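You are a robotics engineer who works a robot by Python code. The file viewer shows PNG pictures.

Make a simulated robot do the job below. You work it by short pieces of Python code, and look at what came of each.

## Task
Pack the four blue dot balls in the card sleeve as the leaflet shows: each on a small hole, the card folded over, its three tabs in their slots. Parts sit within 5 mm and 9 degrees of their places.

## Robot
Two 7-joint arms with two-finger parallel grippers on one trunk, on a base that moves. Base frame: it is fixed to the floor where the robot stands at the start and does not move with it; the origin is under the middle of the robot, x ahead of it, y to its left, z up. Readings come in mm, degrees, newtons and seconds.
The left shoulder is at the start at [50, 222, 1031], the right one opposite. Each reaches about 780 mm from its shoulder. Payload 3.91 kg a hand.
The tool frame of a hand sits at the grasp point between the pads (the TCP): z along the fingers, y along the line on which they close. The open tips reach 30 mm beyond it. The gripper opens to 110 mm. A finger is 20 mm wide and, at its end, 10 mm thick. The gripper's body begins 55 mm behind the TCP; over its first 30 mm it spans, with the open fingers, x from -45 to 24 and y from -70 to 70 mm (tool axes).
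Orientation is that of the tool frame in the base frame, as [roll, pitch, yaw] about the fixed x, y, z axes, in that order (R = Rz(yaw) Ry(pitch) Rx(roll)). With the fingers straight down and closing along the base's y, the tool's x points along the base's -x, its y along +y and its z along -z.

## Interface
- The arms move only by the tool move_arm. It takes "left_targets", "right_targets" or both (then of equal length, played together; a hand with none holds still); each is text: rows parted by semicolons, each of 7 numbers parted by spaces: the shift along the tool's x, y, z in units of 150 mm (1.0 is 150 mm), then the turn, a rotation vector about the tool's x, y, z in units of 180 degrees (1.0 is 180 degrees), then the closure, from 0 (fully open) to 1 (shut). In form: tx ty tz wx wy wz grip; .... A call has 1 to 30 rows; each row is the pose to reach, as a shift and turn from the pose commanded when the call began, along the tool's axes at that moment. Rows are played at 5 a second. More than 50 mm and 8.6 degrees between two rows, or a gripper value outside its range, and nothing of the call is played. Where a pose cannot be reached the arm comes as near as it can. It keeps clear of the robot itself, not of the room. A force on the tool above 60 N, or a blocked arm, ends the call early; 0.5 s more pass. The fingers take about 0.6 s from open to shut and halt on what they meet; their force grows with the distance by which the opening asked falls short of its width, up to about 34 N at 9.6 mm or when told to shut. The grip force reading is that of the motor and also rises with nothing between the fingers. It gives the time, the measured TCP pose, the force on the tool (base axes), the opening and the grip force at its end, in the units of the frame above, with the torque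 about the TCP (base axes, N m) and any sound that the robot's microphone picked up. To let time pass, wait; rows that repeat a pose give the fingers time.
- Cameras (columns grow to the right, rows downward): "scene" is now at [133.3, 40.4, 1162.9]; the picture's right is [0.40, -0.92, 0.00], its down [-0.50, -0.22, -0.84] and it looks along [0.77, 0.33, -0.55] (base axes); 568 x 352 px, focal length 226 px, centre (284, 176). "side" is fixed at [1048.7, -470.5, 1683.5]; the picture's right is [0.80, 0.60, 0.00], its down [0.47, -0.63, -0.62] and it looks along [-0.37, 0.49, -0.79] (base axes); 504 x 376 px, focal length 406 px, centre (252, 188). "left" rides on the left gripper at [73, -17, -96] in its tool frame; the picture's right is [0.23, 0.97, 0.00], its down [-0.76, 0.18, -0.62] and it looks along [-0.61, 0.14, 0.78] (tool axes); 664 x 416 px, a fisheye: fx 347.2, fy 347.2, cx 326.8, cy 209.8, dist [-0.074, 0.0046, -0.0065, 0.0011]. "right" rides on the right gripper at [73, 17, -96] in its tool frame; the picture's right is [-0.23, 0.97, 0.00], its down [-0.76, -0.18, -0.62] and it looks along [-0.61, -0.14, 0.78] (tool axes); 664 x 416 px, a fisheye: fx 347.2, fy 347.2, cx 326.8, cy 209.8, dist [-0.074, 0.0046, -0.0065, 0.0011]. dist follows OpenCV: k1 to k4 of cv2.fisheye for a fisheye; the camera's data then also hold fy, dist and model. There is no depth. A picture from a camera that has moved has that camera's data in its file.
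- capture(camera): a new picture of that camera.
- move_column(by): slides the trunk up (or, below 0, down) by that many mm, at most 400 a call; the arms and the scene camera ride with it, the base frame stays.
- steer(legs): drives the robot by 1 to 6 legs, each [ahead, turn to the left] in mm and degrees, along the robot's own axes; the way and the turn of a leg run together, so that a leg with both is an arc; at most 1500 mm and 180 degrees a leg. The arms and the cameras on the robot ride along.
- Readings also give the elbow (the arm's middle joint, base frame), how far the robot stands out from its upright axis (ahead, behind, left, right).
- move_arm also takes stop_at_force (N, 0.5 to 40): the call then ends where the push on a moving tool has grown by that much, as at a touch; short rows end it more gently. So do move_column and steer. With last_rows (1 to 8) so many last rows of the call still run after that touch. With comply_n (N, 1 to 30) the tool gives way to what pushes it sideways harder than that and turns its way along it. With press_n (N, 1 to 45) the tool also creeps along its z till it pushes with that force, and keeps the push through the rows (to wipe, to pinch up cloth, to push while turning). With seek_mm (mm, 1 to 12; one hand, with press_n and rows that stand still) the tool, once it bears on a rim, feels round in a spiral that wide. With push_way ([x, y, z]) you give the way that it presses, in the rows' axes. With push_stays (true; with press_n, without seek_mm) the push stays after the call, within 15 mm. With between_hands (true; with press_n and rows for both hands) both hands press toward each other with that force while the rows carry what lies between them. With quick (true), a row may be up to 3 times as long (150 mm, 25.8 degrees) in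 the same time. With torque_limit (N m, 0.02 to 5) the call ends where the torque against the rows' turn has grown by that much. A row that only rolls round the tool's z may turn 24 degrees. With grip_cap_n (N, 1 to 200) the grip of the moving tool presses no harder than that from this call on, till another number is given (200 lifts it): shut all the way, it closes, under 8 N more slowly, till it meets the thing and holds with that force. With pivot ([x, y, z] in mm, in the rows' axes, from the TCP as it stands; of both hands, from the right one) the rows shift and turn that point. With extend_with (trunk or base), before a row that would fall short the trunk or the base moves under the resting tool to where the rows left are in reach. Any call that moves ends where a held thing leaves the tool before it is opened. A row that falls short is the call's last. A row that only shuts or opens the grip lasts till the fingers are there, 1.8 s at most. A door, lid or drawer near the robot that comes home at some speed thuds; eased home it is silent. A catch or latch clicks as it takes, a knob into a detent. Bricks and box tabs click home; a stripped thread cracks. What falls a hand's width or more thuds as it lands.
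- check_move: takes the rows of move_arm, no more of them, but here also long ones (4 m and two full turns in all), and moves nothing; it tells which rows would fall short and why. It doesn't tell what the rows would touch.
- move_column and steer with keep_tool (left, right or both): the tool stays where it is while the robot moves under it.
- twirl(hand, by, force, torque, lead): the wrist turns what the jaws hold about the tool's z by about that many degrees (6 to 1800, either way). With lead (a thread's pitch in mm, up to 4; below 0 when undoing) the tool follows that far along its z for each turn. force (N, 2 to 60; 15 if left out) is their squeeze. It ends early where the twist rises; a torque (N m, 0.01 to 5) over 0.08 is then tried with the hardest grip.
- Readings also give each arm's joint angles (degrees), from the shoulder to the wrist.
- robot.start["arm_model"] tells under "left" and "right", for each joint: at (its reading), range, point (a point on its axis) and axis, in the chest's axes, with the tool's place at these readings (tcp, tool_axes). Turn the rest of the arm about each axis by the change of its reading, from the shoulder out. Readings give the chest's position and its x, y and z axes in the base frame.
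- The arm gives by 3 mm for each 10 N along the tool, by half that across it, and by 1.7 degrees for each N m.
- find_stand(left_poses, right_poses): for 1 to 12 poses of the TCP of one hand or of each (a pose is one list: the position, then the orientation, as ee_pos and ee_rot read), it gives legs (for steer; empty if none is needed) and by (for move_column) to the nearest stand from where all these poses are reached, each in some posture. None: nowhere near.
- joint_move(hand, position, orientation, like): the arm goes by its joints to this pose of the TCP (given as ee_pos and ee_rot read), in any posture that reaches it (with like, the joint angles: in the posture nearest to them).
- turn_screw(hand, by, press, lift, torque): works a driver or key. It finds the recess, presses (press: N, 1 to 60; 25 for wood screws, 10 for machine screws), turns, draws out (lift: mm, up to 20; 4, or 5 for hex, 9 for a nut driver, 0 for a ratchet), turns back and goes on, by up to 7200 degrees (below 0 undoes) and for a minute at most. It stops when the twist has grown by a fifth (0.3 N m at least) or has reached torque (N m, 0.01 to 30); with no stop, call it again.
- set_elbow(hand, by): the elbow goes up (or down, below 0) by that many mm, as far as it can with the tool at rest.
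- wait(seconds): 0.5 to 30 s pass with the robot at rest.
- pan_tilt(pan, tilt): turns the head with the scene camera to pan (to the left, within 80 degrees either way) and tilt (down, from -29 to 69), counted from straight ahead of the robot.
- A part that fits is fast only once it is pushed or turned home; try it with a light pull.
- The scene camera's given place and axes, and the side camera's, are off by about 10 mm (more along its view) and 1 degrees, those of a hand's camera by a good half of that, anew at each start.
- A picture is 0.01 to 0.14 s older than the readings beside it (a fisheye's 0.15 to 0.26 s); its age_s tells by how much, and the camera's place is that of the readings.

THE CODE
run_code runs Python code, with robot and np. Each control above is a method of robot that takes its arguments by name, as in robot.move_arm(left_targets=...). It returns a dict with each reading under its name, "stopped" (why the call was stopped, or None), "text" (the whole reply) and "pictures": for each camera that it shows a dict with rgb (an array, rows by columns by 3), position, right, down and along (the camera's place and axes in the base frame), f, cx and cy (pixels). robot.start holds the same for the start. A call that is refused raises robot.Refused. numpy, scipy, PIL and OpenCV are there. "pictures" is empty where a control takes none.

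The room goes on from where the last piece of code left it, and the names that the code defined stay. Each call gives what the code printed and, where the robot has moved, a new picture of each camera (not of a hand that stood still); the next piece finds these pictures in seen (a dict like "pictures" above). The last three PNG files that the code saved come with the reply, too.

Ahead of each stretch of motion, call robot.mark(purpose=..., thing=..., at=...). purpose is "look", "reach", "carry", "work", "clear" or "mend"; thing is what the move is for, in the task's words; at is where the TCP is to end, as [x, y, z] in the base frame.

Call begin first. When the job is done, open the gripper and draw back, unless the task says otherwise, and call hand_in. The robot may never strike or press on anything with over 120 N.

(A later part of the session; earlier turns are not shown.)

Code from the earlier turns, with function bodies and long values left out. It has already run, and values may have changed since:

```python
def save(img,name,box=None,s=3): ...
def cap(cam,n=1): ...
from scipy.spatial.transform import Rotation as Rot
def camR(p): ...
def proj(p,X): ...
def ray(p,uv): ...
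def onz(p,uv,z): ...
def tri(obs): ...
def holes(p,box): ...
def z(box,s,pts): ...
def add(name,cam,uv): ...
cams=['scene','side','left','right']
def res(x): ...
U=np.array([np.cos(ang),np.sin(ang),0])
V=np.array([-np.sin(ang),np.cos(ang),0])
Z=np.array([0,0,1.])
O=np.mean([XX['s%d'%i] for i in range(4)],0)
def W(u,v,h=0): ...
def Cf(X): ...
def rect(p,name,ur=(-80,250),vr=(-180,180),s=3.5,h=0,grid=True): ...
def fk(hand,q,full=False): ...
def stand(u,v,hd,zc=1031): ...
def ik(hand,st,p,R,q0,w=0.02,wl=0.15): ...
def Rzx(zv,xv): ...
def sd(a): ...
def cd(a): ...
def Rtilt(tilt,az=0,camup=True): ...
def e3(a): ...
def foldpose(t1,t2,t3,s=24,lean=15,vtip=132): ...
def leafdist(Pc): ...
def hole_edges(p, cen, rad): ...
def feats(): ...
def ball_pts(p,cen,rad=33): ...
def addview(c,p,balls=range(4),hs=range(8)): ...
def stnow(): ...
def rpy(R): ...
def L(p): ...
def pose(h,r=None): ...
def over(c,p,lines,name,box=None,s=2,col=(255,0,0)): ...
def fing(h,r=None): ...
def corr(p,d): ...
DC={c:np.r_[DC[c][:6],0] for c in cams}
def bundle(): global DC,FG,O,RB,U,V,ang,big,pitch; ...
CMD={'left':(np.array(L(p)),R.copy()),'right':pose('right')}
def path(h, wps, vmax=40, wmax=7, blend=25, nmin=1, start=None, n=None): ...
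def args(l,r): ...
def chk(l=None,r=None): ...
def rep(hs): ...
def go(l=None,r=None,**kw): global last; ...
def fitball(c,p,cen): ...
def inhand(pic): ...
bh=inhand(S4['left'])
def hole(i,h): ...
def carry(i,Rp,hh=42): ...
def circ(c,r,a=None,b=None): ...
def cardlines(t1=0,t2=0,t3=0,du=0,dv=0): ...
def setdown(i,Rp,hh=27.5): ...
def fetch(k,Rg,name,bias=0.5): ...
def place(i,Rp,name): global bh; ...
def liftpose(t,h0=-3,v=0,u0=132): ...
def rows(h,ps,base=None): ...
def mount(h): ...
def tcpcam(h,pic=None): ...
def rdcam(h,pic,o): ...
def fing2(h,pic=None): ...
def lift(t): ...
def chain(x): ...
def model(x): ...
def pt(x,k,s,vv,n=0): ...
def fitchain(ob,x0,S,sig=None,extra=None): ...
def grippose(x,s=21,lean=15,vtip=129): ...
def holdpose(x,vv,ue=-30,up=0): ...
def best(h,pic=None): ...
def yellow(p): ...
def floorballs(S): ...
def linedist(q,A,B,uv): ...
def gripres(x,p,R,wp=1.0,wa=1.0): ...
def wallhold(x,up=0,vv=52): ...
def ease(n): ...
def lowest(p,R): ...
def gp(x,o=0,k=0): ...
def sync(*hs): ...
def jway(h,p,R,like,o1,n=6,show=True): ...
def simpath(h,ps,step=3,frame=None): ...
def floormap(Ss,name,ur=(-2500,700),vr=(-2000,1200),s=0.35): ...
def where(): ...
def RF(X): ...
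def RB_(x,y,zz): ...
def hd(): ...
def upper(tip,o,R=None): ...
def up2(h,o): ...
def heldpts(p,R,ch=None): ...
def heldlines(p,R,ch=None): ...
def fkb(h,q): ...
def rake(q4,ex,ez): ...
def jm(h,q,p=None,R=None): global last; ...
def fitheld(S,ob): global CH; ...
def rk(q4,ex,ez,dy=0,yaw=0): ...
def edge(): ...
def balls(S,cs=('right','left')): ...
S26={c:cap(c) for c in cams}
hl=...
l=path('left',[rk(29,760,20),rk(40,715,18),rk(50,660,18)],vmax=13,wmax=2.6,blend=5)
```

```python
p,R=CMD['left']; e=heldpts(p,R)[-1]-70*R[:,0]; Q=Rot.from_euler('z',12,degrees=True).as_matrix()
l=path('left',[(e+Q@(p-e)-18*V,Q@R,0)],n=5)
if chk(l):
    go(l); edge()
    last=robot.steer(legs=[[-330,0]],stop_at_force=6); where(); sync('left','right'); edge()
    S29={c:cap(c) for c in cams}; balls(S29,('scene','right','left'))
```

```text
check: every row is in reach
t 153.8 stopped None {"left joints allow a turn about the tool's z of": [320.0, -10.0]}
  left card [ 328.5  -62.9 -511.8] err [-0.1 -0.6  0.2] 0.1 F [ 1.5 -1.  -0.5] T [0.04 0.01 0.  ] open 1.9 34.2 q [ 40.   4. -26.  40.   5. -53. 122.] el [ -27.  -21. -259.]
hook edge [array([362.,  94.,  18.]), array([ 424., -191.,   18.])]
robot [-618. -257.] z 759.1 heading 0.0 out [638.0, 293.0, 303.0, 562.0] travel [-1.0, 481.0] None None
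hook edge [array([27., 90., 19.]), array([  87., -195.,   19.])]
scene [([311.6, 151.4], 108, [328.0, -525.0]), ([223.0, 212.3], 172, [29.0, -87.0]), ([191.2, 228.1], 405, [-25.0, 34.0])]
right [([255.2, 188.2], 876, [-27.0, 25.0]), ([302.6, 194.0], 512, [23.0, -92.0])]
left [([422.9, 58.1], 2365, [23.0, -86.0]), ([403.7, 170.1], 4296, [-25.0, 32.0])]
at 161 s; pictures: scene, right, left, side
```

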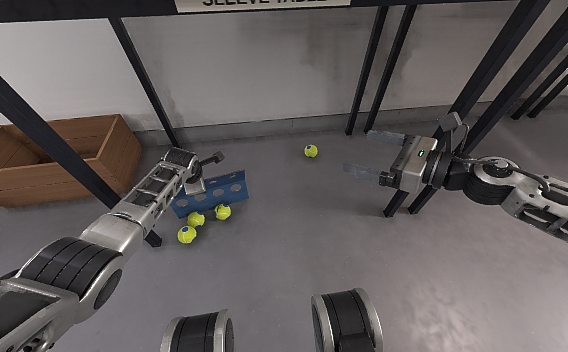

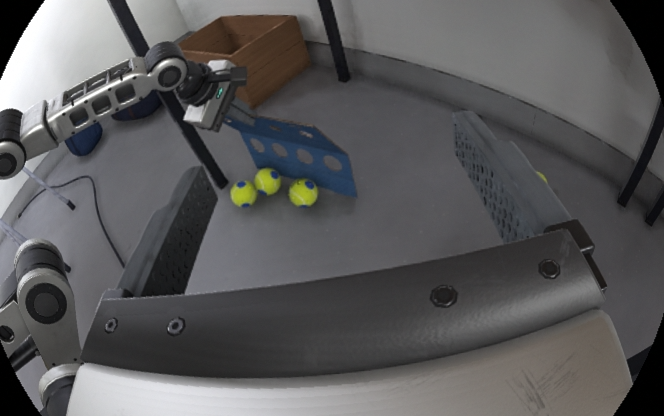

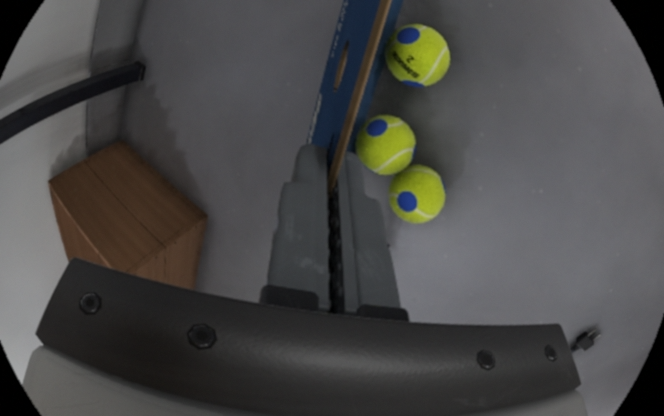

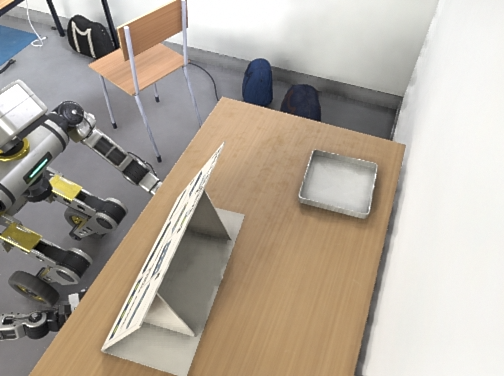

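```python
p,R=CMD['left']
go(path('left',[(p+35*V,R,0)],n=4)); edge()
last=robot.steer(legs=[[-265,0]],stop_at_force=6); where(); sync('left','right'); edge()
S30={c:cap(c) for c in cams}; balls(S30,('scene','right','left'))
```

```text
t 162.7 stopped None {"left joints allow a turn about the tool's z of": [320.0, -50.0]}
  left card [  -8.8  -30.4 -511.6] err [-0.7  0.7 -0.4] 0.2 F [-0.1 -0.2  0.1] T [ 0.01  0.03 -0.07] open 1.9 34.1 q [ 39.   8. -27.  42.  10. -53. 119.] el [-366.   -2. -259.]
hook edge [array([ 26., 126.,  18.]), array([  87., -160.,   18.])]
robot [-881. -256.] z 759.1 heading -0.3 out [638.0, 293.0, 320.0, 562.0] travel [-1.0, 481.0] None None
hook edge [array([-236.,  122.,   19.]), array([-177., -164.,   19.])]
scene [([300.6, 119.9], 80, [329.0, -525.0]), ([228.6, 207.3], 166, [-213.0, -113.0]), ([209.3, 213.2], 177, [-230.0, -35.0]), ([190.9, 218.9], 195, [-245.0, 37.0])]
right [([557.0, 122.3], 298, [326.0, -524.0]), ([292.2, 183.7], 1397, [-231.0, -49.0])]
left [([432.5, 12.2], 1251, [-226.0, -103.0]), ([407.9, 67.6], 2391, [-233.0, -37.0]), ([388.5, 131.2], 2201, [-250.0, 36.0])]
at 168 s; pictures: scene, right, left, side
```

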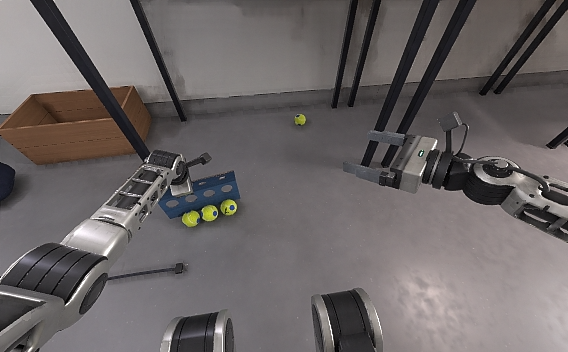

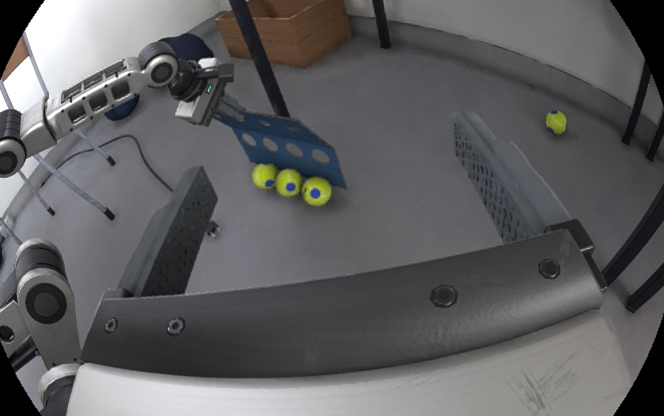

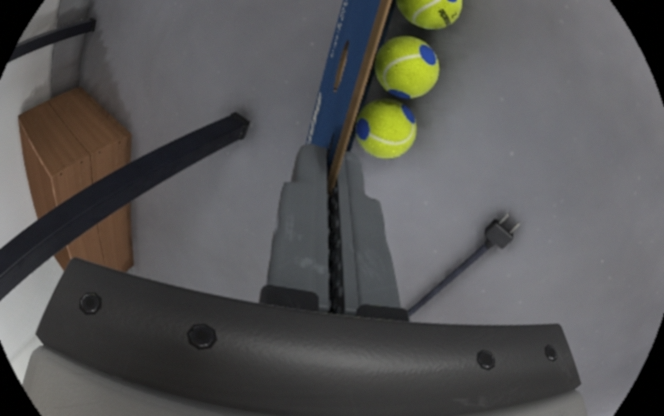

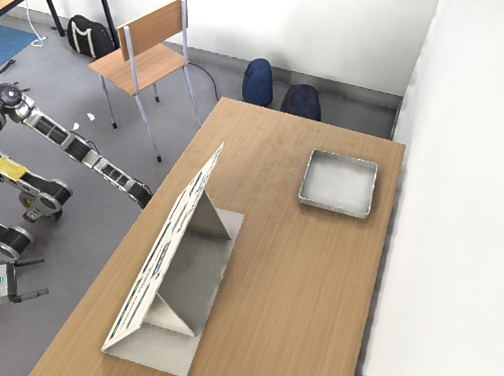

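```python
p,R=CMD['left']; robot.mark(purpose="mend",thing="fourth fallen ball, to rake it out with the card",at=L(W(270,-500,-480)))
l=path('left',[(p+30*U+25*Z,R,0),rk(42,790,90)],vmax=25,wmax=5)
rr=path('right',[(RB_(315,-280,525),Rtilt(76,hd()+32),110)],n=len(l))
if chk(l,rr):
    go(l,rr); edge()
    last=robot.steer(legs=[[0,-22.6],[440,0]]); where(); sync('left','right'); edge(); rep(['left','right'])
    S31={c:cap(c) for c in cams}; balls(S31,('scene','right','left')); print(RF(W(328,-525)).round())
```

```text
[ 39.8   0.    0.   42.    0.  -41.   90. ] err 0.0 edge [790. 222.  90.] face 79.0 elbow [256. 222. 543.] wrist [538. 222. 482.] apron 94.0 x [ 0. -1. -0.]
check: every row is in reach
t 170.3 stopped None {"left joints allow a turn about the tool's z of": [340.0, -70.0], "right joints allow a turn about the tool's z of": [300.0, -110.0]}
  left card [-217.3  -37.2 -462.2] err [0.4 0.4 1. ] 0.1 F [-0.5 -0.1  0. ] T [-0.02  0.04  0.  ] open 1.9 34.1 q [ 42.  10. -27.  42.  15. -40. 106.] el [-618.    5. -245.]
  right card [-567.6 -538.6 -279.4] err [-0.1 -0.6 -3.2] 0.3 F [ 0.9 -0.1 -0.8] T [0.03 0.   0.01] open 108.4 0.0 q [-60.  49.  26. 133. -48.  14. -89.] el [-990. -710. -152.]
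hook edge [array([-88., 108.,  91.]), array([ -90., -184.,   91.])]
robot [-475. -427.] z 759.3 heading -23.0 out [691.0, 293.0, 328.0, 522.0] travel [-1.0, 481.0] None None
hook edge [array([ 398., -396.,   91.]), array([ 284., -665.,   91.])]
t 174.3 stopped None {}
  left card [ 221.1 -480.2 -462. ] err [-1.5 -0.3  0.3] 0.1 F [-0.9 -0.5 -0.4] T [0.03 0.03 0.  ] open 1.9 33.8 q [ 42.  10. -27.  42.  15. -40. 106.] el [-131. -285. -250.]
  right card [-292.5 -808.7 -278.1] err [-0.1  0.1  0.4] 0.1 F [-0.5  0.2 -0.3] T [0.01 0.05 0.02] open 108.4 0.0 q [-61.  49.  25. 134. -48.  13. -89.] el [-747. -801. -151.]
scene [([212.1, 188.8], 141, [326.0, -526.0])]
right [([287.1, 135.8], 380, [318.0, -528.0]), ([96.4, 303.7], 22, [-212.0, -54.0])]
left [([420.5, 70.2], 1805, [325.0, -525.0])]
[777. 223. 801.]
at 174 s; pictures: scene, right, left, side
```

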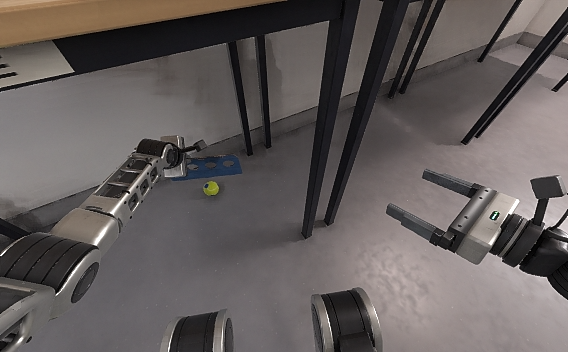

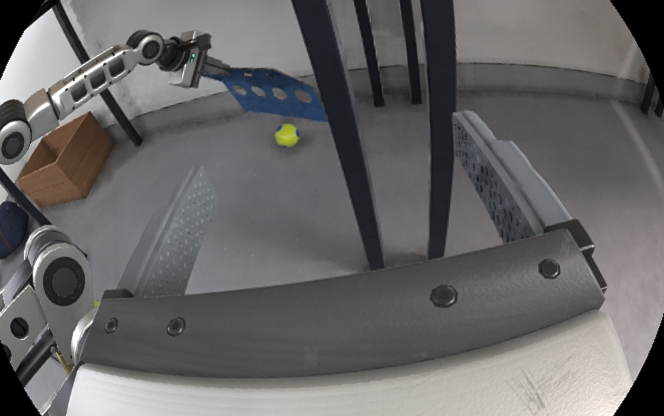

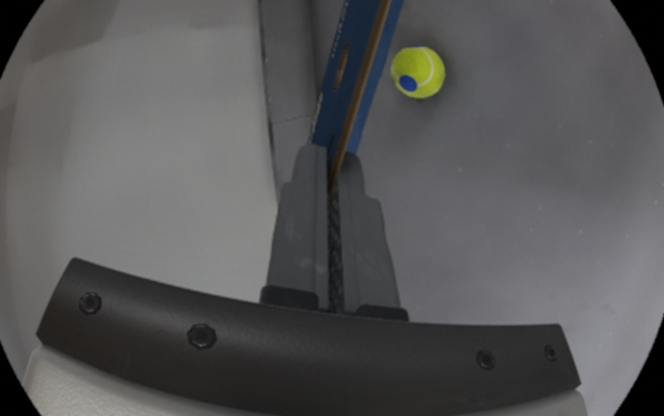

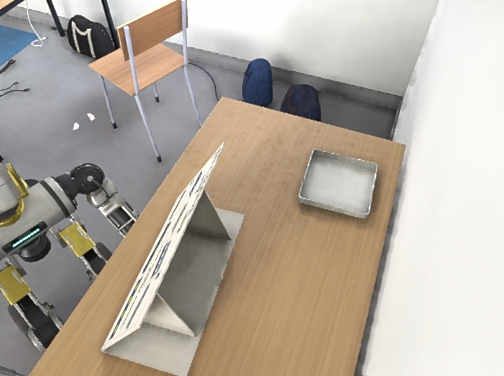

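```python
last=robot.steer(legs=[[50,0]]); where(); sync('left','right'); bx=RF(W(326,-525))[0]; print(bx)
assert bx<736
l=path('left',[rk(27,785,30),rk(31,750,20),rk(40,715,18),rk(50,660,18)],vmax=14,wmax=2.8,blend=5); print(len(l))
if chk(l):
    go(l); edge(); balls({c:cap(c) for c in ('right','left')})
    last=robot.steer(legs=[[-490,0]],stop_at_force=6); where(); sync('left','right'); edge()
    S32={c:cap(c) for c in cams}; balls(S32,('scene','right','left'))
```

```text
robot [-428. -447.] z 758.8 heading -23.0 out [691.0, 293.0, 328.0, 522.0] travel [-1.0, 481.0] None None
724.8491359368384
[ 39.    0.    0.   27.    0.  -21.6  90. ] err 0.0 edge [785. 222.  30.] face 75.0 elbow [253. 222. 540.] wrist [508. 222. 405.] apron 96.0 x [ 0. -1. -0.]
[ 39.1   0.    0.   31.    0.  -32.2  90. ] err 0.0 edge [750. 222.  20.] face 81.0 elbow [253. 222. 541.] wrist [518. 222. 424.] apron 96.0 x [ 0. -1. -0.]
[ 35.8   0.    0.   40.    0.  -42.3  90. ] err 0.0 edge [715. 222.  18.] face 86.0 elbow [240. 222. 529.] wrist [514. 222. 439.] apron 102.0 x [ 0. -1. -0.]
[ 32.2   0.    0.   50.    0.  -55.2  90. ] err 0.0 edge [660. 222.  18.] face 92.0 elbow [226. 222. 518.] wrist [508. 222. 459.] apron 109.0 x [-0. -1. -0.]
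14
check: every row is in reach
t 178.5 stopped None {"left joints allow a turn about the tool's z of": [310.0, -60.0]}
  left card [ 206.4 -473.  -511. ] err [0.2 1.4 0.8] 0.3 F [ 0.2 -0.2  0.9] T [0.01 0.01 0.03] open 1.9 34.4 q [ 35.  11. -26.  50.  16. -54. 104.] el [-106. -288. -274.]
hook edge [array([ 324., -363.,   19.]), array([ 210., -632.,   17.])]
right [([249.5, 182.6], 438, [205.0, -475.0])]
left [([438.0, 92.5], 2531, [208.0, -471.0]), ([632.8, 371.8], 900, [-221.0, -59.0])]
robot [-866. -262.] z 759.4 heading -22.8 out [620.0, 293.0, 335.0, 522.0] travel [-1.0, 481.0] None None
hook edge [array([-113., -178.,   20.]), array([-226., -447.,   18.])]
scene [([208.5, 217.9], 186, [-198.0, -297.0]), ([161.6, 243.5], 257, [-212.0, -111.0]), ([140.6, 257.7], 282, [-228.0, -35.0]), ([119.1, 272.5], 318, [-245.0, 37.0])]
right [([256.5, 174.0], 437, [-206.0, -304.0]), ([159.8, 194.5], 481, [-244.0, 7.0])]
left [([409.8, 81.4], 2255, [-200.0, -297.0]), ([388.6, 61.6], 55, [-180.0, -319.0]), ([425.3, 236.6], 1953, [-213.0, -114.0]), ([435.8, 295.3], 1893, [-232.0, -21.0])]
at 189 s; pictures: scene, right, left, side
```

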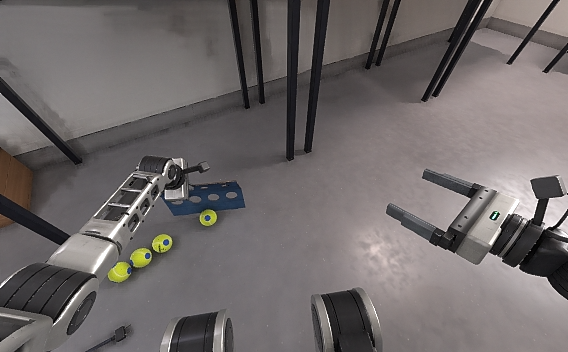

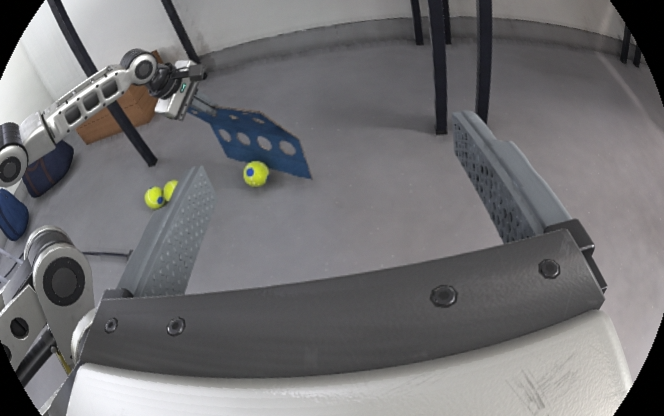

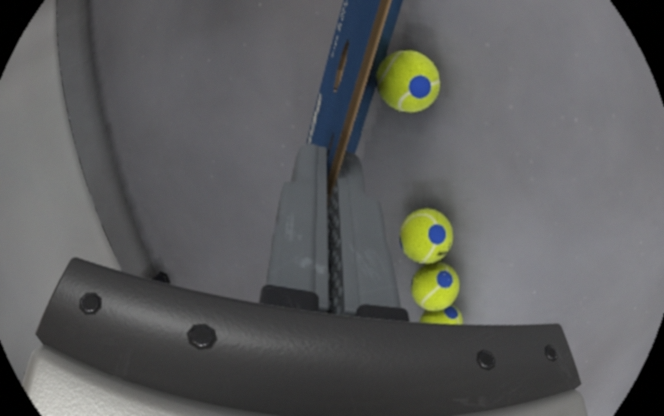

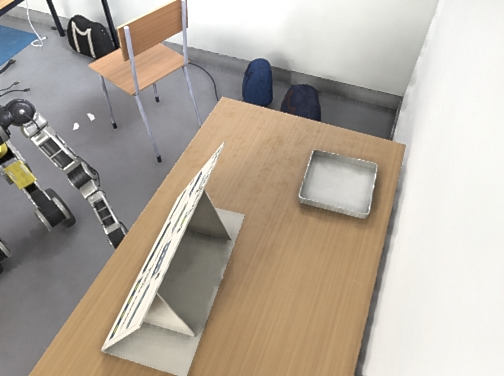

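```python
robot.mark(purpose="mend",thing="card sleeve, back onto the table",at=L(W(-135,25,0)))
last=robot.move_column(by=260); where()
last=robot.steer(legs=[[0,22.8]]); where(); sync('left','right')
Rk=Rzx(U,V); pc=RB_(440,235,875)
q0=np.array(last['left_joint angles'])
wl=jway('left',pc,Rk,[10,15,-20,115,0,-35,-80],0,n=7)
p0=CMD['left'][0]
wl=[(p0+(pc-p0)*np.array([min(1,1.7*t)]*2+[t]),w[1],0) for t,w in zip(np.linspace(0,1,8)[1:],wl)]
l=path('left',wl,vmax=44,wmax=8); print(len(l)); simpath('left',l,3,RF)
for p,R,o in l[::3]+[l[-1]]:
    c=np.concatenate(heldlines(p,R)); cc=Cf(c); print('card u',cc[:,0].max().round(),'v',cc[:,1].min().round(),cc[:,1].max().round(),'z',c[:,2].min().round(),c[:,2].max().round())
chk(l[:30])
```

```text
robot [-865. -263.] z 1018.1 heading -22.8 out [620.0, 293.0, 336.0, 522.0] travel [-261.0, 221.0] None None
robot [-865. -263.] z 1018.2 heading 0.7 out [620.0, 293.0, 336.0, 522.0] travel [-261.0, 221.0] None None
left [ 35.  11. -26.  50.  17. -54. 104.] -> [-13.  11.  -1. 138.  -5. -35. -76.] 0.1
27
 tcp [591. 223. 553.] cam [559. 149. 645.] wr [503. 223. 722.] el [226. 277. 784.] [ 34.  12. -26.  53.  17. -54. 103.] 0.0
 tcp [562. 225. 589.] cam [496. 156. 664.] wr [455. 234. 746.] el [184. 328. 774.] [ 25.  23. -31.  75.  20. -55.  92.] 0.0
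 tcp [530. 228. 629.] cam [435. 172. 679.] wr [405. 243. 770.] el [151. 380. 786.] [ 20.  34. -36.  93.  19. -52.  82.] 0.0
 tcp [498. 230. 669.] cam [384. 195. 689.] wr [355. 250. 792.] el [124. 422. 810.] [ 16.  45. -39. 107.  12. -49.  74.] 0.0
 tcp [466. 233. 708.] cam [345. 222. 702.] wr [308. 254. 811.] el [102. 454. 838.] [ 11.  54. -41. 119.   0. -48.  67.] 0.0
 tcp [443. 235. 748.] cam [325. 250. 721.] wr [272. 254. 829.] el [ 90. 475. 864.] [  9.  61. -43. 128. -13. -50.  58.] 0.0
 tcp [440. 235. 787.] cam [331. 275. 750.] wr [259. 250. 844.] el [ 92. 483. 880.] [ 11.  64. -46. 132. -23. -53.  45.] 0.0
 tcp [440. 235. 825.] cam [339. 295. 791.] wr [253. 244. 858.] el [ 98. 486. 888.] [ 15.  65. -49. 135. -30. -57.  28.] 0.1
 tcp [440. 235. 862.] cam [344. 307. 839.] wr [250. 238. 871.] el [106. 487. 894.] [ 19.  66. -52. 138. -36. -62.   9.] 0.1
 tcp [440. 235. 875.] cam [345. 309. 858.] wr [250. 237. 875.] el [109. 488. 897.] [ 21.  66. -53. 138. -38. -63.   2.] 0.1
card u -201.0 v -179.0 117.0 z 280.0 547.0
card u -154.0 v -171.0 119.0 z 304.0 607.0
card u -110.0 v -145.0 102.0 z 331.0 682.0
card u -88.0 v -102.0 68.0 z 371.0 758.0
card u -92.0 v -48.0 23.0 z 432.0 824.0
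card u -111.0 v -79.0 58.0 z 520.0 871.0
card u -126.0 v -123.0 100.0 z 629.0 894.0
card u -142.0 v -155.0 126.0 z 726.0 905.0
card u -153.0 v -168.0 130.0 z 835.0 933.0
card u -156.0 v -168.0 124.0 z 874.0 940.0
check: every row is in reach
at 194 s; pictures: scene, right, left, side
```

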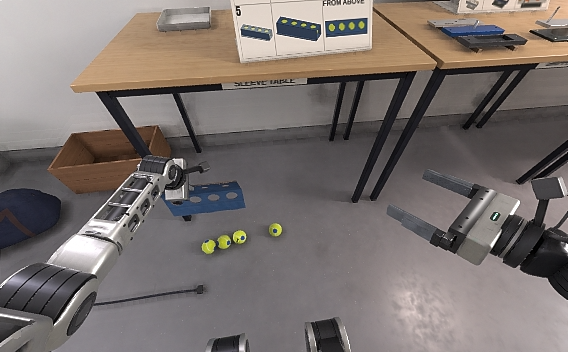

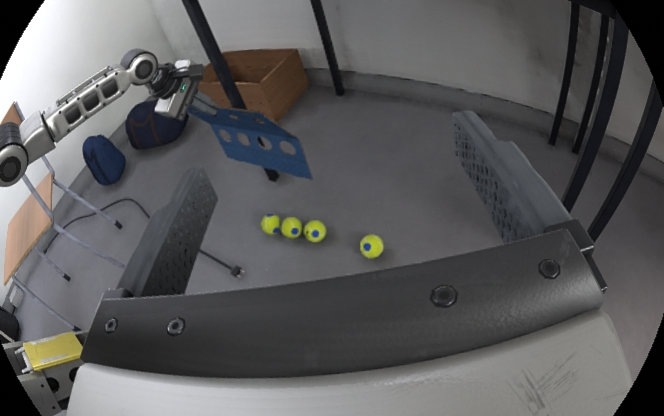

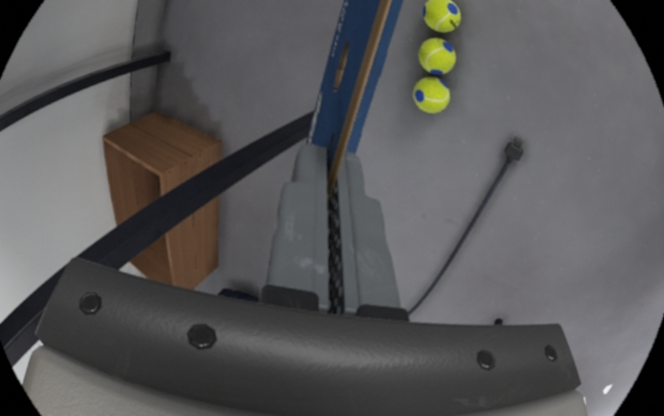

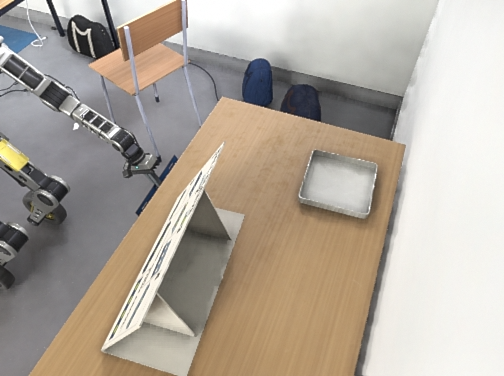

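```python
def tabclear(l):
    m=-1e9
    for p,R,o in l:
        c=np.concatenate([np.linspace(*l_,25) for l_ in heldlines(p,R)[2:]]); s=(c[:,2]>725)&(c[:,2]<820)
        if s.any(): m=max(m,Cf(c[s])[:,0].max())
    return m
print(tabclear(l))
if tabclear(l)<-125:
    go(l); assert not last['stopped']
    last=robot.steer(legs=[[170,0]]); where(); sync('left','right')
    tk=W(-106,25); tk[2]=801.8; pk=tk-30*U
    l=path('left',[(pk+45*Z,Rk,0),(pk+5*Z,Rk,0)],vmax=28)
    if chk(l):
        go(l); go([(pk+h*Z,Rk,0) for h in (3,1.5,0,-1)],stop_at_force=2)
        print(Cf(best('left')[0]).round(1))
        over('side',cap('side'),model([-73,25,0,0,0,27,0]),'b.png',(150,60,330,210),6)
```

```text
-106.24157970928903
at 194 s; pictures: none, as the robot has not moved
```

```python
pc=RB_(425,235,875)
wl=[(p0+(pc-p0)*np.array([min(1,2.6*t)]*2+[t**1.3]),w[1],0) for t,w in zip(np.linspace(0,1,8)[1:],wl)]
l=path('left',wl,vmax=44,wmax=8); print(len(l),tabclear(l)); simpath('left',l,4,RF)
if tabclear(l)<-125 and chk(l):
    go(l); assert not last['stopped']
    last=robot.steer(legs=[[170,0]]); where(); sync('left','right')
    tk=W(-106,25); tk[2]=801.8; pk=tk-30*U
    l=path('left',[(pk+45*Z,Rk,0),(pk+5*Z,Rk,0)],vmax=28)
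    if chk(l):
        go(l); go([(pk+h*Z,Rk,0) for h in (3,1.5,0,-1)],stop_at_force=2)
        print(Cf(best('left')[0]).round(1))
        over('side',cap('side'),model([-73,25,0,0,0,27,0]),'b.png',(150,60,330,210),6)
```

```text
27 -129.16918563484506
 tcp [589. 223. 552.] cam [557. 149. 643.] wr [501. 223. 720.] el [225. 278. 783.] [ 33.  12. -26.  54.  17. -54. 104.] 0.0
 tcp [523. 228. 581.] cam [446. 162. 648.] wr [410. 239. 733.] el [148. 355. 770.] [ 18.  29. -34.  85.  18. -52.  91.] 0.0
 tcp [457. 233. 626.] cam [347. 190. 656.] wr [319. 251. 756.] el [ 91. 422. 801.] [  7.  45. -38. 108.   7. -46.  83.] 0.0
 tcp [425. 235. 678.] cam [304. 224. 671.] wr [267. 256. 781.] el [ 69. 458. 837.] [  1.  55. -40. 121. -11. -45.  74.] 0.0
 tcp [425. 235. 736.] cam [310. 259. 704.] wr [250. 252. 809.] el [ 74. 475. 861.] [  3.  61. -43. 128. -24. -49.  58.] 0.0
 tcp [425. 235. 796.] cam [322. 289. 760.] wr [240. 246. 837.] el [ 83. 484. 880.] [  8.  64. -47. 135. -33. -56.  36.] 0.1
 tcp [425. 235. 858.] cam [329. 307. 836.] wr [235. 238. 867.] el [ 94. 489. 892.] [ 14.  66. -50. 140. -39. -63.   9.] 0.1
 tcp [425. 235. 875.] cam [330. 309. 858.] wr [235. 237. 875.] el [ 97. 490. 896.] [ 16.  67. -50. 141. -40. -64.   2.] 0.1
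check: every row is in reach
t 200.0 stopped None {"left joints allow a turn about the tool's z of": [180.0, -270.0]}
  left card [-442.6  -22.7   74.2] err [0.4 0.1 0.4] 0.0 F [ 0.  -0.2  0.5] T [0.03 0.02 0.01] open 1.9 34.0 q [ 16.  67. -50. 141. -40. -64.   2.] el [-775.  230.   95.]
robot [-694. -261.] z 1020.6 heading 0.8 out [456.0, 293.0, 556.0, 522.0] travel [-262.0, 221.0] None None
check: every row is in reach
t 203.9 stopped None {"left joints allow a turn about the tool's z of": [210.0, -270.0]}
  left card [-137.1   25.3    6.2] err [-1.1  0.   0.6] 0.3 F [0.2 0.  0. ] T [0.01 0.01 0.03] open 1.9 34.0 q [ 25.  53. -48. 104. -45. -40.  11.] el [-559.  192.   49.]
t 205.0 stopped None {"left joints allow a turn about the tool's z of": [210.0, -280.0]}
  left card [-134.8   25.5    0.2] err [1.  0.8 0.6] 0.3 F [0.3 0.8 1.5] T [ 0.04 -0.01  0.  ] open 1.9 33.9 q [ 24.  52. -48. 104. -47. -39.  12.] el [-557.  188.   46.]
[-135.1   25.3    0.2]
at 205 s; pictures: scene, right, left, side, b.png
```

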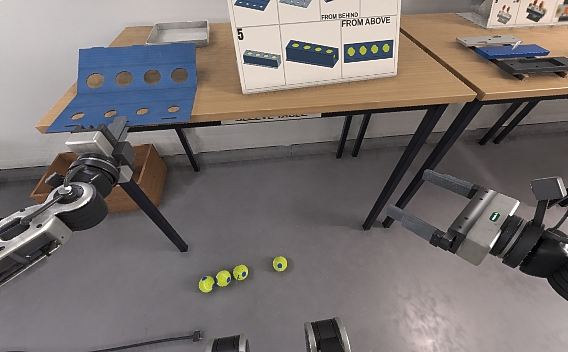

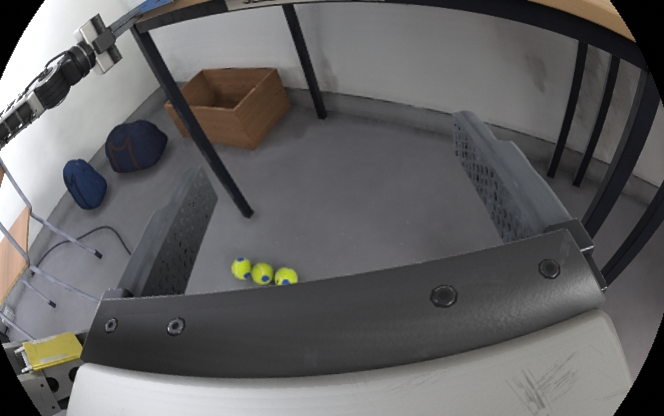

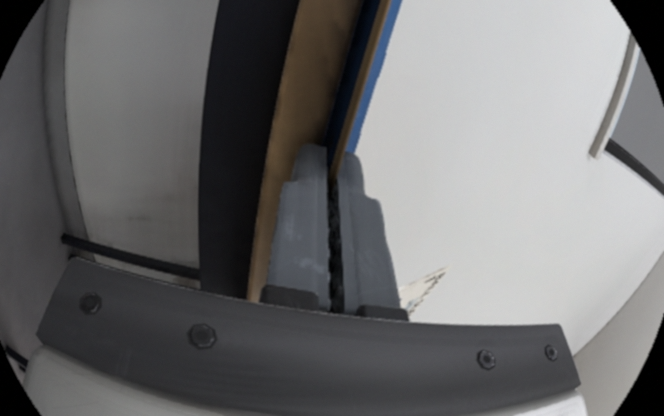

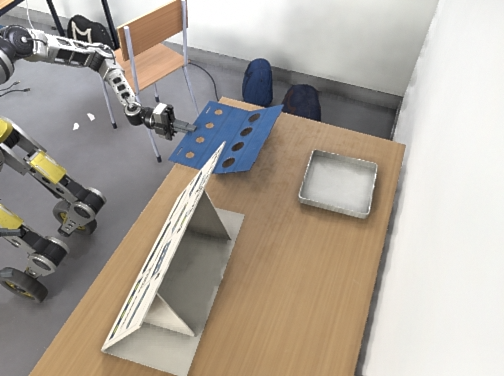

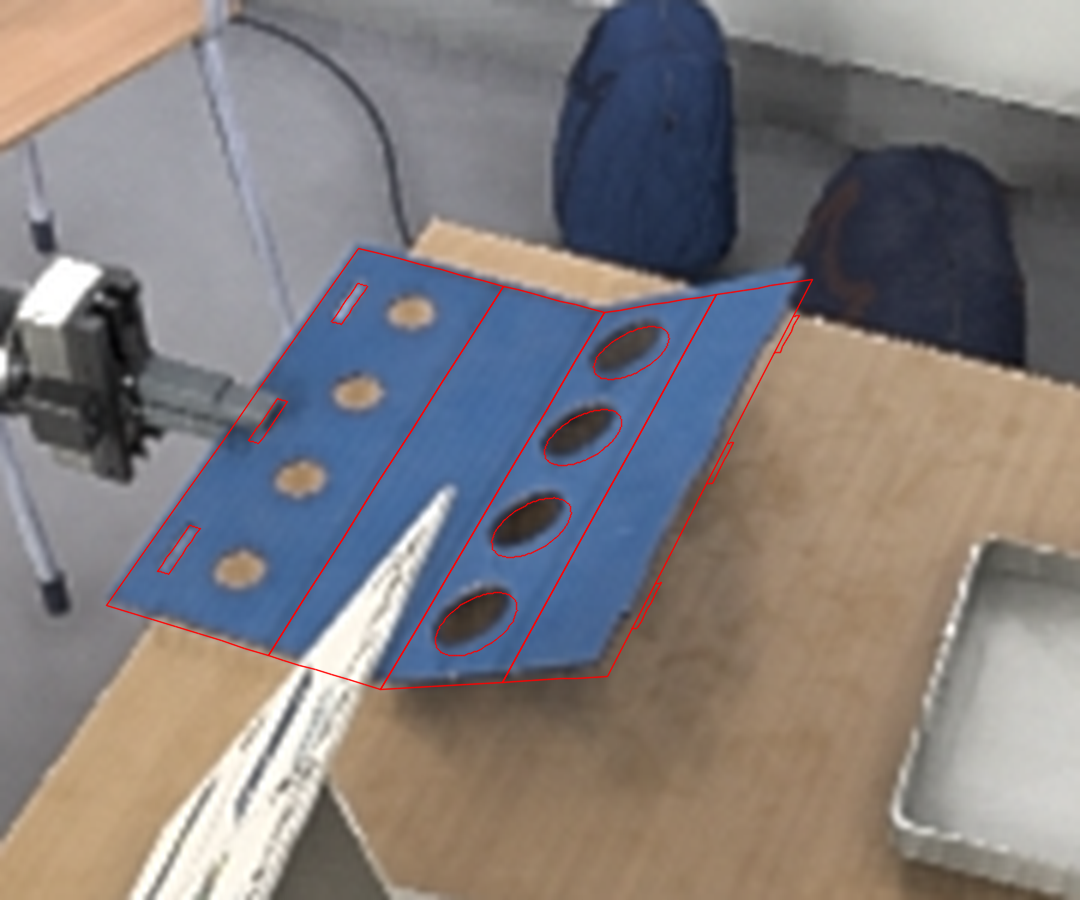

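```python
Rl=Rzx(U*cd(2)-Z*sd(2),V); tk=W(-106,25); tk[2]=801.3
t1=W(-95,25); t1[2]=802.5
l=[up2(12,24),up2(22,50),up2(26,76),up2(24,100),up2(16,108),(upper(t1+8*Z-5*U,108),Rl,108),(upper(t1+3*Z,108),Rl,108)]
go(l); assert not last['stopped']
p0,R0=CMD['left']
go([(p0,R0,108)]*4+[(p0+62*t*U,R0,108) for t in ease(8)],press_n=4,push_way=[float(x) for x in R0.T@-Z])
sync('left'); p,R=CMD['left']; print((Cf(p+R@[0,54,30])+[0,0,O[2]]).round(1))
over('side',cap('side'),model([-11,25,0,0,0,31,0]),'b.png',(150,60,330,210),6)
```

```text
t 207.1 stopped None {"left joints allow a turn about the tool's z of": [210.0, -310.0]}
  left card [-127.3   25.2  -48.8] err [-0.5  0.  -0.2] 0.3 F [ 0.  -0.6 -0.3] T [ 0.02  0.01 -0.04] open 108.3 0.1 q [ 22.  47. -48.  95. -54. -36.  17.] el [-559.  172.   27.]
t 209.8 stopped None {"left joints allow a turn about the tool's z of": [240.0, -330.0]}
  left card [-65.5  24.6 -52.2] err [-0.5 -0.6 -3.6] 0.6 F [-2.  -0.4  3.8] T [-0.02 -0.24  0.01] open 108.8 2.3 q [ 31.  38. -48.  79. -58. -28.  19.] el [-514.  133.   15.]
[-34.1  24.3 802.2]
at 210 s; pictures: scene, left, side, b.png
```

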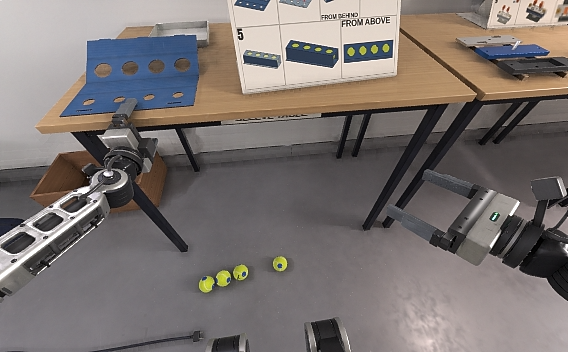

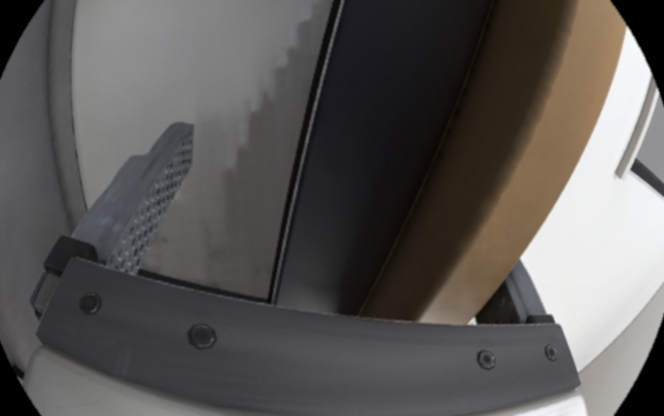

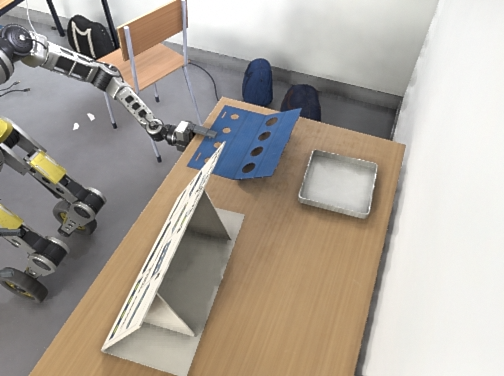

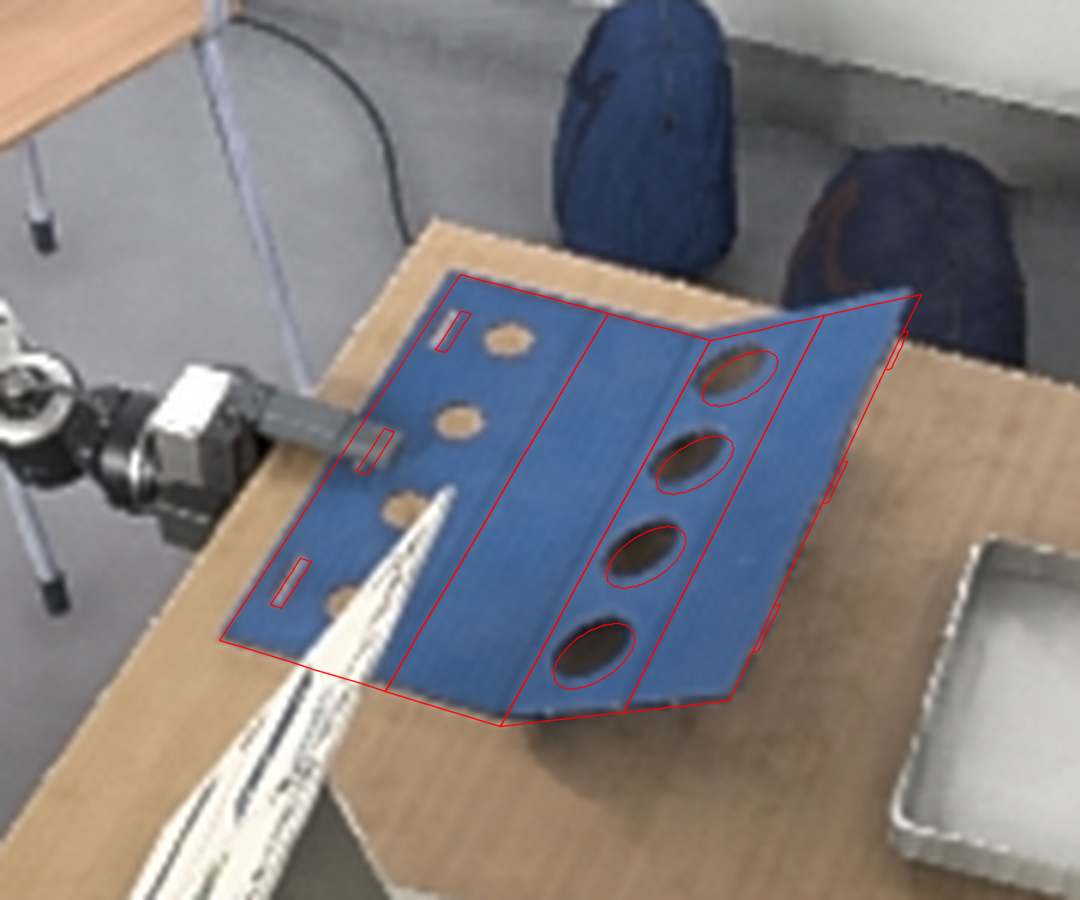

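```python
FBALL={'A':(-246,37),'B':(-229,-35),'C':(-212,-112),'D':(-199,-297)}
def fb(k): p=W(*FBALL[k]); p[2]=33; return p
def Rfloor(xy,azy,tilt=10):   # robot frame
    d=np.array([xy[0]-50,xy[1]-222,0.]); d/=np.linalg.norm(d); zv=sd(tilt)*d-cd(tilt)*Z
    y=np.array([cd(azy),sd(azy),0]); return Rzx(zv,np.cross(y,zv))
def ready(xy,azy): return RB_(xy[0]-16,xy[1]-10,last['chest position'][2]-758+150),stnow()[1]@Rfloor(xy,azy),82
p,R=CMD['left']; rd=ready((254,335),15)
robot.mark(purpose="mend",thing="first fallen ball",at=L(fb('A')+14*Z))
l=path('left',[(p+12*Z-5*U,R,108),(p+12*Z-110*U,R,108),rd],vmax=42,wmax=7.8,blend=10); l=[(p+8*Z,R,108)]+[(a+np.maximum(0,(p[2]+9-a[2]))*Z*(Cf(a)[0]>-140),b,o) for a,b,o in l]
simpath('left',l,2)
for a,b,o in l[:8]: print(Cf(a+b@[0,54,30]).round(),Cf(a+b@[0,-54,30]).round())
if chk(l):
    go(l); assert not last['stopped']
    last=robot.pan_tilt(pan=35,tilt=55)
    last=robot.steer(legs=[[148,-8.5]]); where(); print(RF(fb('A')).round())
    S33={c:cap(c,2) for c in ('scene','side')}
    last=robot.move_column(by=last['trunk travel left (down, up)'][0]+1); where(); sync('left','right'); rep(['left'])
    c,n=fitball('left',cap('left'),fb('A')); print(Cf(c).round(1),c[2].round(1),n)
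```

```text
tcp [-66.  25. -44.] cam [-162.   97.  -58.] wr [-256.   24.  -39.] el [-513.  141.   21.] [ 31.  39. -48.  80. -55. -29.  17.] 0.0
 tcp [-101.   25.  -41.] cam [-197.   97.  -55.] wr [-291.   24.  -35.] el [-538.  161.   25.] [ 27.  44. -48.  90. -53. -33.  15.] 0.0
 tcp [-176.   26.  -50.] cam [-274.   98.  -61.] wr [-366.   24.  -37.] el [-586.  194.   40.] [ 16.  53. -48. 106. -52. -42.  15.] 0.0
 tcp [-230.   33. -106.] cam [-331.  101.  -97.] wr [-412.   24.  -52.] el [-608.  208.   54.] [ 10.  58. -52. 111. -41. -47.  11.] 0.0
 tcp [-281.   41. -168.] cam [-380.  105. -136.] wr [-444.   26.  -72.] el [-620.  214.   60.] [  7.  60. -55. 112. -29. -49.   8.] 0.0
 tcp [-332.   49. -231.] cam [-423.  110. -177.] wr [-466.   30.  -97.] el [-625.  214.   59.] [  5.  60. -59. 109. -18. -49.   5.] 0.0
 tcp [-383.   57. -293.] cam [-461.  115. -220.] wr [-479.   37. -130.] el [-626.  208.   51.] [  5.  58. -64. 103.  -5. -47.   0.] 0.0
 tcp [-434.   65. -355.] cam [-495.  122. -266.] wr [-487.   47. -173.] el [-621.  196.   35.] [  7.  55. -69.  93.  10. -44.  -7.] 0.0
 tcp [-461.   69. -388.] cam [-512.  127. -293.] wr [-490.   53. -200.] el [-615.  185.   23.] [  8.  51. -72.  85.  19. -42. -13.] 0.0
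 tcp [-461.   69. -388.] cam [-512.  127. -293.] wr [-490.   53. -200.] el [-615.  185.   23.] [  8.  51. -72.  85.  19. -42. -13.] 0.0
[-34.  24.   9.] [-37.  25. -99.]
[-42.  24.  10.] [-45.  25. -98.]
[-69.  24.  13.] [-72.  25. -95.]
[-109.   24.   13.] [-112.   25.  -95.]
[-143.   26.    2.] [-150.   26. -106.]
[-166.   31.  -27.] [-184.   29. -134.]
[-186.   36.  -63.] [-217.   33. -167.]
[-207.   42. -100.] [-250.   36. -199.]
check: every row is in reach
t 213.8 stopped None {"left joints allow a turn about the tool's z of": [210.0, -260.0]}
  left card [-462.4   68.3 -383.6] err [-1.1 -1.2  4. ] 0.4 F [ 0.6  0.7 -0.4] T [-0.02 -0.02  0.  ] open 82.5 0.1 q [  8.  52. -71.  87.  20. -42. -14.] el [-616.  189.   24.]
robot [-547. -269.] z 1019.7 heading -7.4 out [377.0, 293.0, 515.0, 522.0] travel [-261.0, 221.0] None None
[259. 343.  33.]
robot [-547. -270.] z 759.8 heading -7.5 out [377.0, 293.0, 514.0, 523.0] travel [-1.0, 481.0] None None
t 220.7 stopped None {}
  left card [-270.5   23.9 -646. ] err [-0.2  0.1  0.1] 0.0 F [ 0.2  0.2 -0.1] T [0.01 0.02 0.02] open 82.5 0.0 q [  7.  52. -70.  87.  20. -42. -14.] el [-408.  163. -237.]
[-245.9   33.9 -766.6] 34.6 32
at 221 s; pictures: scene, right, left, side
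```

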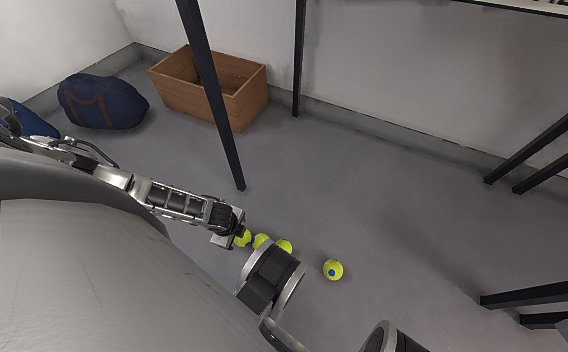

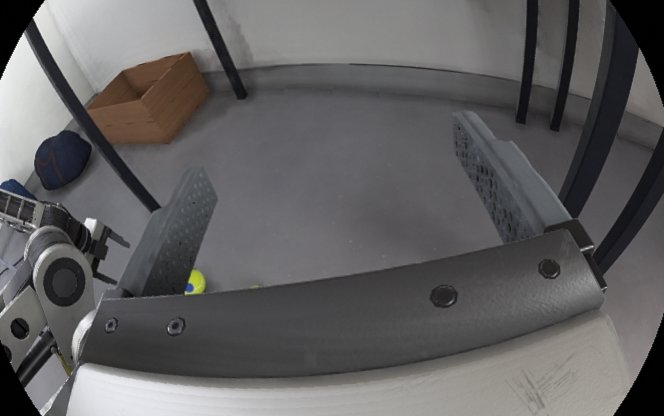

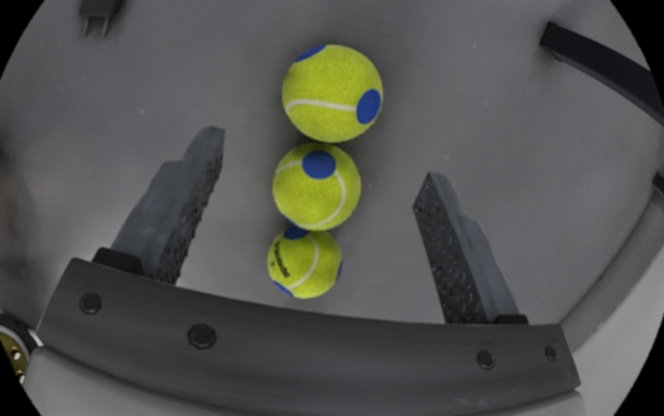

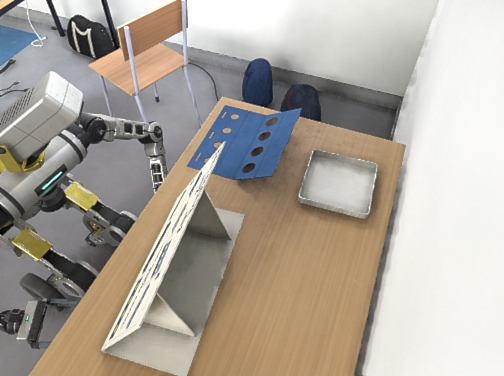

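```python
def floorfit(k,pic):
    c,n=fitball('left',pic,fb(k)); q=corr(pic,DC['left']); d=c-q['position']; c=q['position']+d*(33.5-q['position'][2])/d[2]
    FBALL[k]=tuple(Cf(c)[:2]); print(k,np.round(FBALL[k],1),n); return c
def floorpick(k,others=''):
    global bh,last
    pic=cap('left'); c=floorfit(k,pic)
    for o in others: floorfit(o,pic)
    sync('left'); R=CMD['left'][1]; pg=c-12*R[:,2]
    l=path('left',[(pg-50*R[:,2],R,82),(pg,R,80)],vmax=22)
    if not chk(l): return False
    go(l); p,R=best('left'); c,n=fitball('left',cap('left'),c); b=R.T@(c-p); print('ball in tool',b.round(1),n)
    if last['stopped'] or abs(b[0])>6 or abs(b[1])>6: return False
    go([(*CMD['left'],0)],grip_cap_n=14); assert 62<last['left_opening']<67
    last=robot.move_column(by=380); where(); sync('left','right')
    pic=cap('left'); p,R=tcpcam('left',pic); c,n=fitball('left',pic,p+14*R[:,2]); bh=R.T@(c-p); print('in hand',bh.round(1),n)
    return True
print(floorpick('A','BC'))
S34={c:cap(c,2) for c in ('scene','side')}
save(S34['scene']['rgb'],'a.png',(140,20,380,200),5); save(S34['side']['rgb'],'b.png',(170,80,330,200),7)
```

```text
A [-245.6   33.6] 32
B [-231.4  -37. ] 32
C [-216.2 -113.6] 32
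check: every row is in reach
t 223.4 stopped None {"left joints allow a turn about the tool's z of": [230.0, -100.0]}
  left card [-249.5   33.4 -756. ] err [-2.1 -0.1 -0.1] 0.1 F [-0.3 -0.3  0.2] T [ 0.01 -0.    0.02] open 79.3 0.0 q [ 14.  29. -76.  40.  34. -20. -31.] el [-383.   65. -302.]
ball in tool [ 1.1  0.3 10.4] 29
t 224.6 stopped None {'left_mean force': [0.23, -0.03, 0.01], 'right_mean force': [-0.07, 0.12, -0.03], "left joints allow a turn about the tool's z of": [230.0, -100.0]}
  left card [-248.2   33.4 -755.4] err [-0.8  0.3  0.5] 0.1 F [-0.4  0.2  1.1] T [0.03 0.   0.02] open 64.9 11.7 q [ 14.  29. -76.  39.  34. -20. -32.] el [-382.   60. -303.]
robot [-546. -269.] z 1139.3 heading -7.5 out [377.0, 293.0, 423.0, 522.0] travel [-381.0, 101.0] None None
in hand [ 1.3 -0.2  9.7] 32
True
at 230 s; pictures: scene, right, left, side, a.png, b.png
```

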